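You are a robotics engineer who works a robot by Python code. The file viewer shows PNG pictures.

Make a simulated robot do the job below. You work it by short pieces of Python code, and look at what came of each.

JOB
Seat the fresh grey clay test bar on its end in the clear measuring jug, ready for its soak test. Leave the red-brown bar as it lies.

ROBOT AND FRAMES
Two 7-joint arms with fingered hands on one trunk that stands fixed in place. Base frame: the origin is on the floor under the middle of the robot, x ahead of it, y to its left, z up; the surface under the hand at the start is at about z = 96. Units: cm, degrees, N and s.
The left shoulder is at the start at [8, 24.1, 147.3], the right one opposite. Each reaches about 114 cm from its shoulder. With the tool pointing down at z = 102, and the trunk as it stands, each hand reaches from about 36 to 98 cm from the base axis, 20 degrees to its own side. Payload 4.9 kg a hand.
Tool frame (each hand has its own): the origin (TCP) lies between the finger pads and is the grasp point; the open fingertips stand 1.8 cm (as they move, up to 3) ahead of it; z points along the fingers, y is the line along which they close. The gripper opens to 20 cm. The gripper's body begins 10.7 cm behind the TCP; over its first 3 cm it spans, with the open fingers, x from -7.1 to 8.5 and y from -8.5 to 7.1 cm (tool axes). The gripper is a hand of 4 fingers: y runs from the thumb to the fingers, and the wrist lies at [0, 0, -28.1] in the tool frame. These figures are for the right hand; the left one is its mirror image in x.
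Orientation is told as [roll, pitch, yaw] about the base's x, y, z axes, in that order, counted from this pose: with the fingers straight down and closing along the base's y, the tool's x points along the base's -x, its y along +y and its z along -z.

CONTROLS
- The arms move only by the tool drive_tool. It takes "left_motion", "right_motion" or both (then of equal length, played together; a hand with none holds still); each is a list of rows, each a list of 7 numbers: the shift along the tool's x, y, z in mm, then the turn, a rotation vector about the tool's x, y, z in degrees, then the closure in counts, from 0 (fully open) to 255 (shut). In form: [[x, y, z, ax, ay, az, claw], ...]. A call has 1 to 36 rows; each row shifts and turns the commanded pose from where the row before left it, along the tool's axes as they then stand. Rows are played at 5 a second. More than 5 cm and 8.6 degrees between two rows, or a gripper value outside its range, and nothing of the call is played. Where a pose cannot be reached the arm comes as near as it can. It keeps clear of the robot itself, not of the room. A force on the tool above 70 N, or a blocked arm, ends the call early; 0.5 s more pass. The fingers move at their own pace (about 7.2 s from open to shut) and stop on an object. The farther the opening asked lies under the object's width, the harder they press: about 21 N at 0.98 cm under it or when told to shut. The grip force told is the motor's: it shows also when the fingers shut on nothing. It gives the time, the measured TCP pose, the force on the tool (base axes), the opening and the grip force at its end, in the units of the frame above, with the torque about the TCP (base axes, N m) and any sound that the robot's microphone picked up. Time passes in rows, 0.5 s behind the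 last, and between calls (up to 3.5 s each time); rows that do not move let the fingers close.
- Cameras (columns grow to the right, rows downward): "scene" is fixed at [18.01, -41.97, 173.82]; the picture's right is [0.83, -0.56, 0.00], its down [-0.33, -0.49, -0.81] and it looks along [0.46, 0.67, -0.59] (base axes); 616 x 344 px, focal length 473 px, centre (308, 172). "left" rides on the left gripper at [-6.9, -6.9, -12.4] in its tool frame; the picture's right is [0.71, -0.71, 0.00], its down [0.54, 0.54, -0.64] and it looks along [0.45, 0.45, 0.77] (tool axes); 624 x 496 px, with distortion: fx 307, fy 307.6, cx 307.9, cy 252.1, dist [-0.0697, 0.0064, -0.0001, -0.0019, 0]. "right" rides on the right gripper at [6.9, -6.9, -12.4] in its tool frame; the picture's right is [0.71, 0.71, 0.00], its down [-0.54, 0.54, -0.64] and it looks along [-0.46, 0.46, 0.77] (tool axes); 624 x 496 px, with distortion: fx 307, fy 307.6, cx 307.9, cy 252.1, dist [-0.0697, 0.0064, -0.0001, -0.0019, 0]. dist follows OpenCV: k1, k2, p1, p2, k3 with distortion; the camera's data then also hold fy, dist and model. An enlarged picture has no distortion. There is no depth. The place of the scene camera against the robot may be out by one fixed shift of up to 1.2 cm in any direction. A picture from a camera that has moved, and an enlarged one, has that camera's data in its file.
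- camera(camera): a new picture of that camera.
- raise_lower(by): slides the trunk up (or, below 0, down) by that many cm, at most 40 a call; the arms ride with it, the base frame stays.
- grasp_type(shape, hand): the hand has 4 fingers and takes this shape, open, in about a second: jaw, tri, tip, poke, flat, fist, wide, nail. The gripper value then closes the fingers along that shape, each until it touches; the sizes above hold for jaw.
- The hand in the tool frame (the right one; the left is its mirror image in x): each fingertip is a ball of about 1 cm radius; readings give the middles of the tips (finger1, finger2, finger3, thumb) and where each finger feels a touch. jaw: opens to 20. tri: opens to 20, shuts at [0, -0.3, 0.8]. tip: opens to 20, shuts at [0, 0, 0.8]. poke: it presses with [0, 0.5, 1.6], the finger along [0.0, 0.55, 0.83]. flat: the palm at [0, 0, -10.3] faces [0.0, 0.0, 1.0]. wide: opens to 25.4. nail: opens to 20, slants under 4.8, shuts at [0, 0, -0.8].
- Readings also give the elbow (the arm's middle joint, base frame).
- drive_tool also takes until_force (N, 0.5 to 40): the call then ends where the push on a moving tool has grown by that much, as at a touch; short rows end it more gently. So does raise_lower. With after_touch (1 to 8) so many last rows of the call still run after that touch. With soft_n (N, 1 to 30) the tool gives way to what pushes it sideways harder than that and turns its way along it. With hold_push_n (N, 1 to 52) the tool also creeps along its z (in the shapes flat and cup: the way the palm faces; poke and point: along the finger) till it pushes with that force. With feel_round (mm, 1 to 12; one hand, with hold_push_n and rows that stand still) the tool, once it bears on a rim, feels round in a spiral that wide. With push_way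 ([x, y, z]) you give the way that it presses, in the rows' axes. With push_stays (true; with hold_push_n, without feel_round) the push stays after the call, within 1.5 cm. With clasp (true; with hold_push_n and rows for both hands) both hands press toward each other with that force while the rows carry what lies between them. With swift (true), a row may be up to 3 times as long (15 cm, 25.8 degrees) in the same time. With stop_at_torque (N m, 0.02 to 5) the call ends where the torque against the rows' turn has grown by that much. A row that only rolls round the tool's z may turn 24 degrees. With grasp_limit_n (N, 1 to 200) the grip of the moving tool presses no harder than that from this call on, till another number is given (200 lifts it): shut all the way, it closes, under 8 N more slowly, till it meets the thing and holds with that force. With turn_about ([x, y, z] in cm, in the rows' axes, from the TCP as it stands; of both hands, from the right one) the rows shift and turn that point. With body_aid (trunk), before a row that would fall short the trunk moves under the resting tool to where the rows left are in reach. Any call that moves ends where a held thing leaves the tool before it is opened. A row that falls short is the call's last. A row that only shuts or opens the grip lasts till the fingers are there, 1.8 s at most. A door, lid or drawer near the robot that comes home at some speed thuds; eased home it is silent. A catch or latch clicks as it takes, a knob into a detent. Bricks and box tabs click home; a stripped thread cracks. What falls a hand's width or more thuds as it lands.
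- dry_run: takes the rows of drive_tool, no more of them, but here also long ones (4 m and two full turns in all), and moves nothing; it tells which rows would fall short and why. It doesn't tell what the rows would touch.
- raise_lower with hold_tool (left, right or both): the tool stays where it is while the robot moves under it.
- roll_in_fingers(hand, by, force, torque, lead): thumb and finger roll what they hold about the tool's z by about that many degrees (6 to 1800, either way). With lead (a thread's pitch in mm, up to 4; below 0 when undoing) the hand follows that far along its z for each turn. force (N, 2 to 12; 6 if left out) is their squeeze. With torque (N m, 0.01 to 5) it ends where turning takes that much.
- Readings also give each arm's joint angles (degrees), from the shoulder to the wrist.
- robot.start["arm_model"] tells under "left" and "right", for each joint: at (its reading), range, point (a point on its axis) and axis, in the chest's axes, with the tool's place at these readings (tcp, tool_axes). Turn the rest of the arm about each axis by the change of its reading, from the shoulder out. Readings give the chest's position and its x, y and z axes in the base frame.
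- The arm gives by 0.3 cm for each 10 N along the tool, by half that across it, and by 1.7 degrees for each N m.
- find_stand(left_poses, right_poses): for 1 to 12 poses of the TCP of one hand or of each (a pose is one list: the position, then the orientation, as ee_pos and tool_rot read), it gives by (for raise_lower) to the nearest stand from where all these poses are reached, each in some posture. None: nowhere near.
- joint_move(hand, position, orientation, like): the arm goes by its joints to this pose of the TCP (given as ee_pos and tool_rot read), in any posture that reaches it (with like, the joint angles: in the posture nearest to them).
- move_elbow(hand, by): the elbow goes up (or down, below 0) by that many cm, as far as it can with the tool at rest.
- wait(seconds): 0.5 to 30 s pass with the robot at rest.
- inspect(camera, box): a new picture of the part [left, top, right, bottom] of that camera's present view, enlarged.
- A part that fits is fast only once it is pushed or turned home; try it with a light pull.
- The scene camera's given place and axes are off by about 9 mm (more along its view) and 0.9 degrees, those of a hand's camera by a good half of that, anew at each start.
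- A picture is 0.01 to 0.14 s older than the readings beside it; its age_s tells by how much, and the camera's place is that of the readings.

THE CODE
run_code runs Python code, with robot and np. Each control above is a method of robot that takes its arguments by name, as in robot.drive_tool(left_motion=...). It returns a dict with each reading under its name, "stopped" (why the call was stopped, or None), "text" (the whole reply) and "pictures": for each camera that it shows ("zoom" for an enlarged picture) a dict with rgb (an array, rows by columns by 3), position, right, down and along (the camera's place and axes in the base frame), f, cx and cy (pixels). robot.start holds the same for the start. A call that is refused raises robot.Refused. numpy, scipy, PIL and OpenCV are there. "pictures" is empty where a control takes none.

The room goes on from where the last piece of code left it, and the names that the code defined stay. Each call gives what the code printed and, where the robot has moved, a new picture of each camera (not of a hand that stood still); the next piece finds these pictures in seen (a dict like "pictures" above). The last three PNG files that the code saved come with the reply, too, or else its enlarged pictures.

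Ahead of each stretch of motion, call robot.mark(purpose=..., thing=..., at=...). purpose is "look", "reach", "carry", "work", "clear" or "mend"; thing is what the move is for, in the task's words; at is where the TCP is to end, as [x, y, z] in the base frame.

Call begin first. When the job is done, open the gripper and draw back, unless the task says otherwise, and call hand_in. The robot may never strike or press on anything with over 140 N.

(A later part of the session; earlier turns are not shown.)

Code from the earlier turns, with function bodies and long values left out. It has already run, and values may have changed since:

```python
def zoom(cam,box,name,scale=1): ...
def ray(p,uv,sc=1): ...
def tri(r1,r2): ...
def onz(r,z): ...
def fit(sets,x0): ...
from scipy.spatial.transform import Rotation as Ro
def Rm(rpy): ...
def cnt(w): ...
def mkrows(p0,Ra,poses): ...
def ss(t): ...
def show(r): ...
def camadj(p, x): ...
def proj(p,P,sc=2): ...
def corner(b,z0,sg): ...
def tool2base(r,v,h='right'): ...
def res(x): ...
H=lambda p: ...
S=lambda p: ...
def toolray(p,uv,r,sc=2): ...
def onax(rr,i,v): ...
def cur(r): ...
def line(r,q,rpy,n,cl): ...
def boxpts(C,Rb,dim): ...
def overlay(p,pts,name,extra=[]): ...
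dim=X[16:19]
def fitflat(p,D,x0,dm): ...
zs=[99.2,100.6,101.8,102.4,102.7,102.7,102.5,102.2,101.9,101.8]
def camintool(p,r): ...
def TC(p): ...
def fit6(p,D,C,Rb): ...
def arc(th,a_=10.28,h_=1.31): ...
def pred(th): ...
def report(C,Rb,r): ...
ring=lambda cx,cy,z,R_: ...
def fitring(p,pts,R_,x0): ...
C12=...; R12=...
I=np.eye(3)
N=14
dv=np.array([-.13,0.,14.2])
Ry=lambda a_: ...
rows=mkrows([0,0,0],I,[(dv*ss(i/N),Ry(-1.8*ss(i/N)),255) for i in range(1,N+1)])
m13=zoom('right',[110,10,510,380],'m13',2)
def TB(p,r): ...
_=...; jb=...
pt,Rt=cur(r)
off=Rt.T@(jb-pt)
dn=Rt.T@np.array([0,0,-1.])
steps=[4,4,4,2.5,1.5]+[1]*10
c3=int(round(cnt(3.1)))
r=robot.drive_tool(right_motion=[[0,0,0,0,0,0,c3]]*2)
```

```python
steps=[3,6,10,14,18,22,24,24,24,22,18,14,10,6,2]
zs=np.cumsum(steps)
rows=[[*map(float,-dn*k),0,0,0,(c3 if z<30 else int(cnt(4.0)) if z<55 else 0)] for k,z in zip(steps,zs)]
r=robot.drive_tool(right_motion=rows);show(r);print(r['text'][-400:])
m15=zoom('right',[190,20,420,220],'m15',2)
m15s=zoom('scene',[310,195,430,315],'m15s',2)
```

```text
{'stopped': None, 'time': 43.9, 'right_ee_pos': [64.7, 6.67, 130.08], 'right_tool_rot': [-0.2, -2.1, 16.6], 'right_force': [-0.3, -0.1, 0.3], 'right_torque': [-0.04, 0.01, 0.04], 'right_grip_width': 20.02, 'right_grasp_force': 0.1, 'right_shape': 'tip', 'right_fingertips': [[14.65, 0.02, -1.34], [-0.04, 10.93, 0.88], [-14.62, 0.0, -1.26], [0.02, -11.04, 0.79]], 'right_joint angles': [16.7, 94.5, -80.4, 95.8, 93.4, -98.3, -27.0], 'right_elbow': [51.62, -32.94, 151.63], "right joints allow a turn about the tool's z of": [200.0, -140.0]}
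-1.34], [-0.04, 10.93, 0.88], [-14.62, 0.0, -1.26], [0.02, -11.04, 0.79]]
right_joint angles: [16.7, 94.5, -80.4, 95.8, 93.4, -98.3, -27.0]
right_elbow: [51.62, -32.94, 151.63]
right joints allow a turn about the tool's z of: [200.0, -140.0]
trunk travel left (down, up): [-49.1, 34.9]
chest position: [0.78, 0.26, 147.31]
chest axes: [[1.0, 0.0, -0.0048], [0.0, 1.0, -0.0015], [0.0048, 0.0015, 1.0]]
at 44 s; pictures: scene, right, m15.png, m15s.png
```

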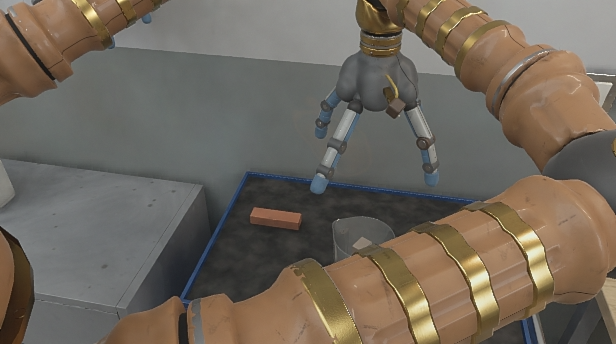

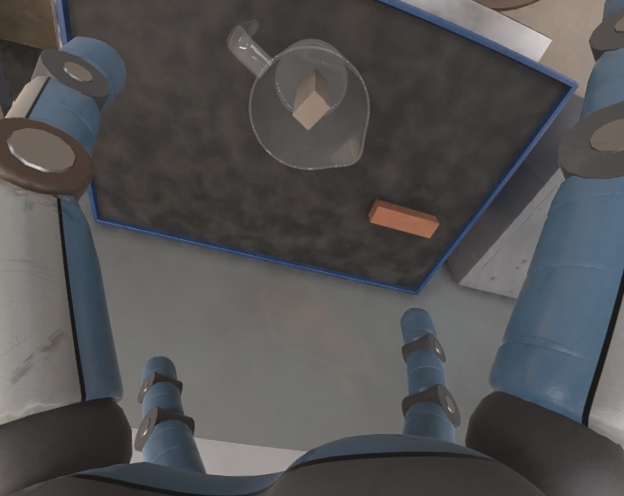

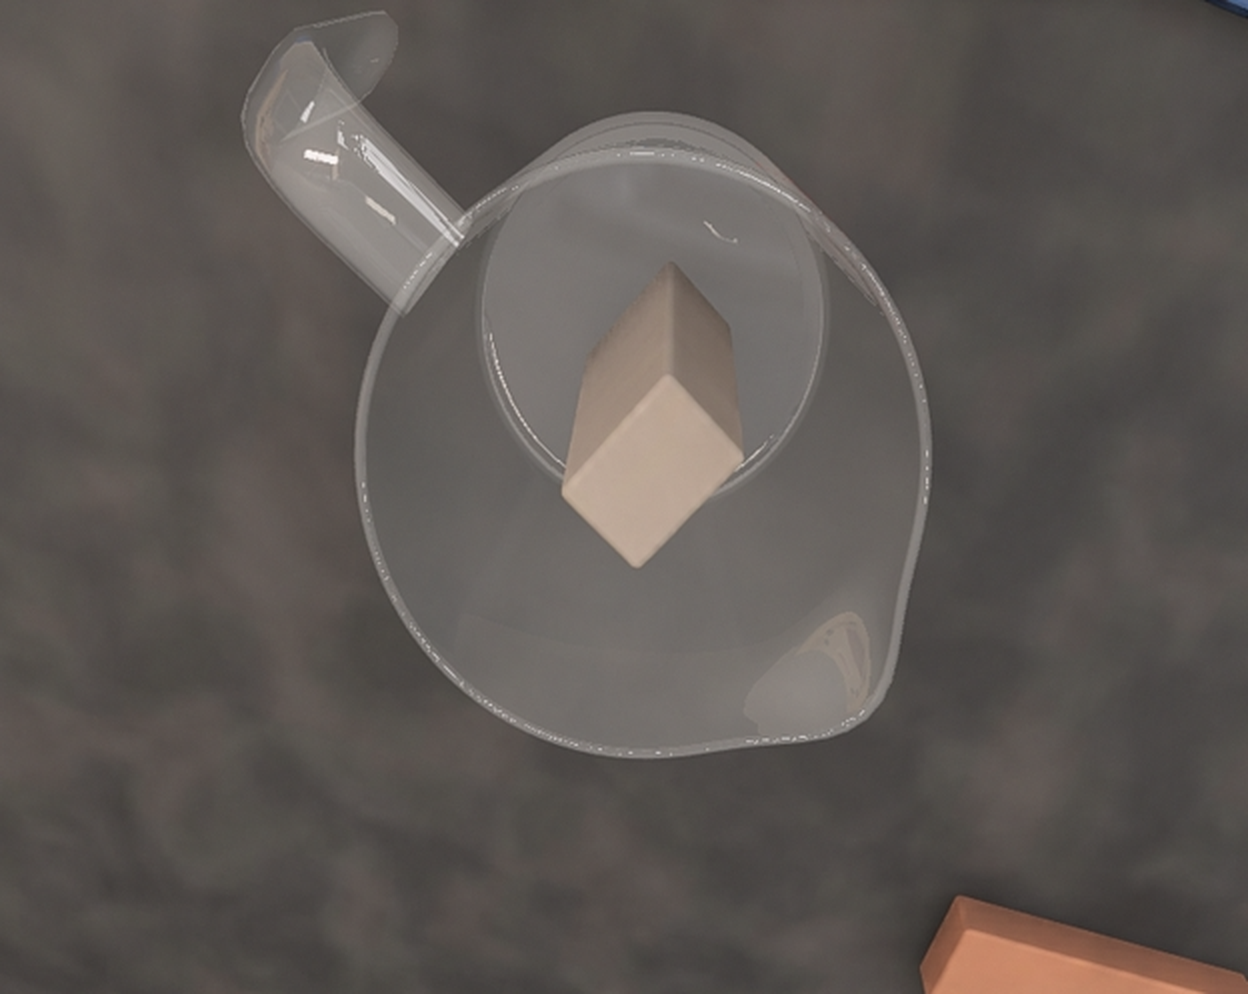

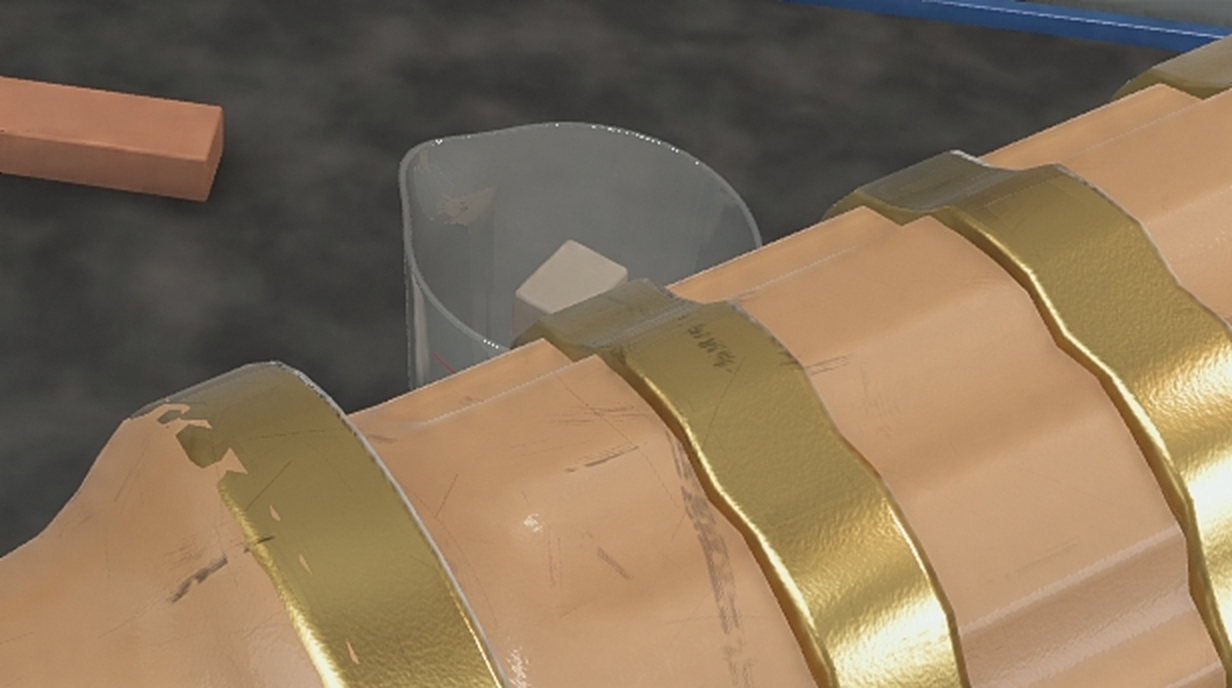

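```python
pt,Rt=cur(r)
Cf,Rf,ff=fit6(H(m15),{(-1,-1,1):(590,357),(-1,1,-1):(729,326),(-1,1,1):(671,258),(1,-1,-1):(637,571),(1,-1,1):(560,492),(1,1,-1):(744,457),(1,1,1):(669,374)},[64.5,6.8,102.3],Rt@R12)
print(Cf,'tilt',np.degrees(np.arccos(Rf[2,0])),ff)
```

```text
[ 64.68   6.77 102.21] tilt 0.43418717554755276 [-2.83 -0.07  2.08  0.12  0.77  0.24 -0.61 -2.31  0.82  1.79  0.34  0.05
 -0.61  0.15]
at 44 s; pictures: none, as the robot has not moved
```

Request:
hand_in()

```text
Handed in.
```

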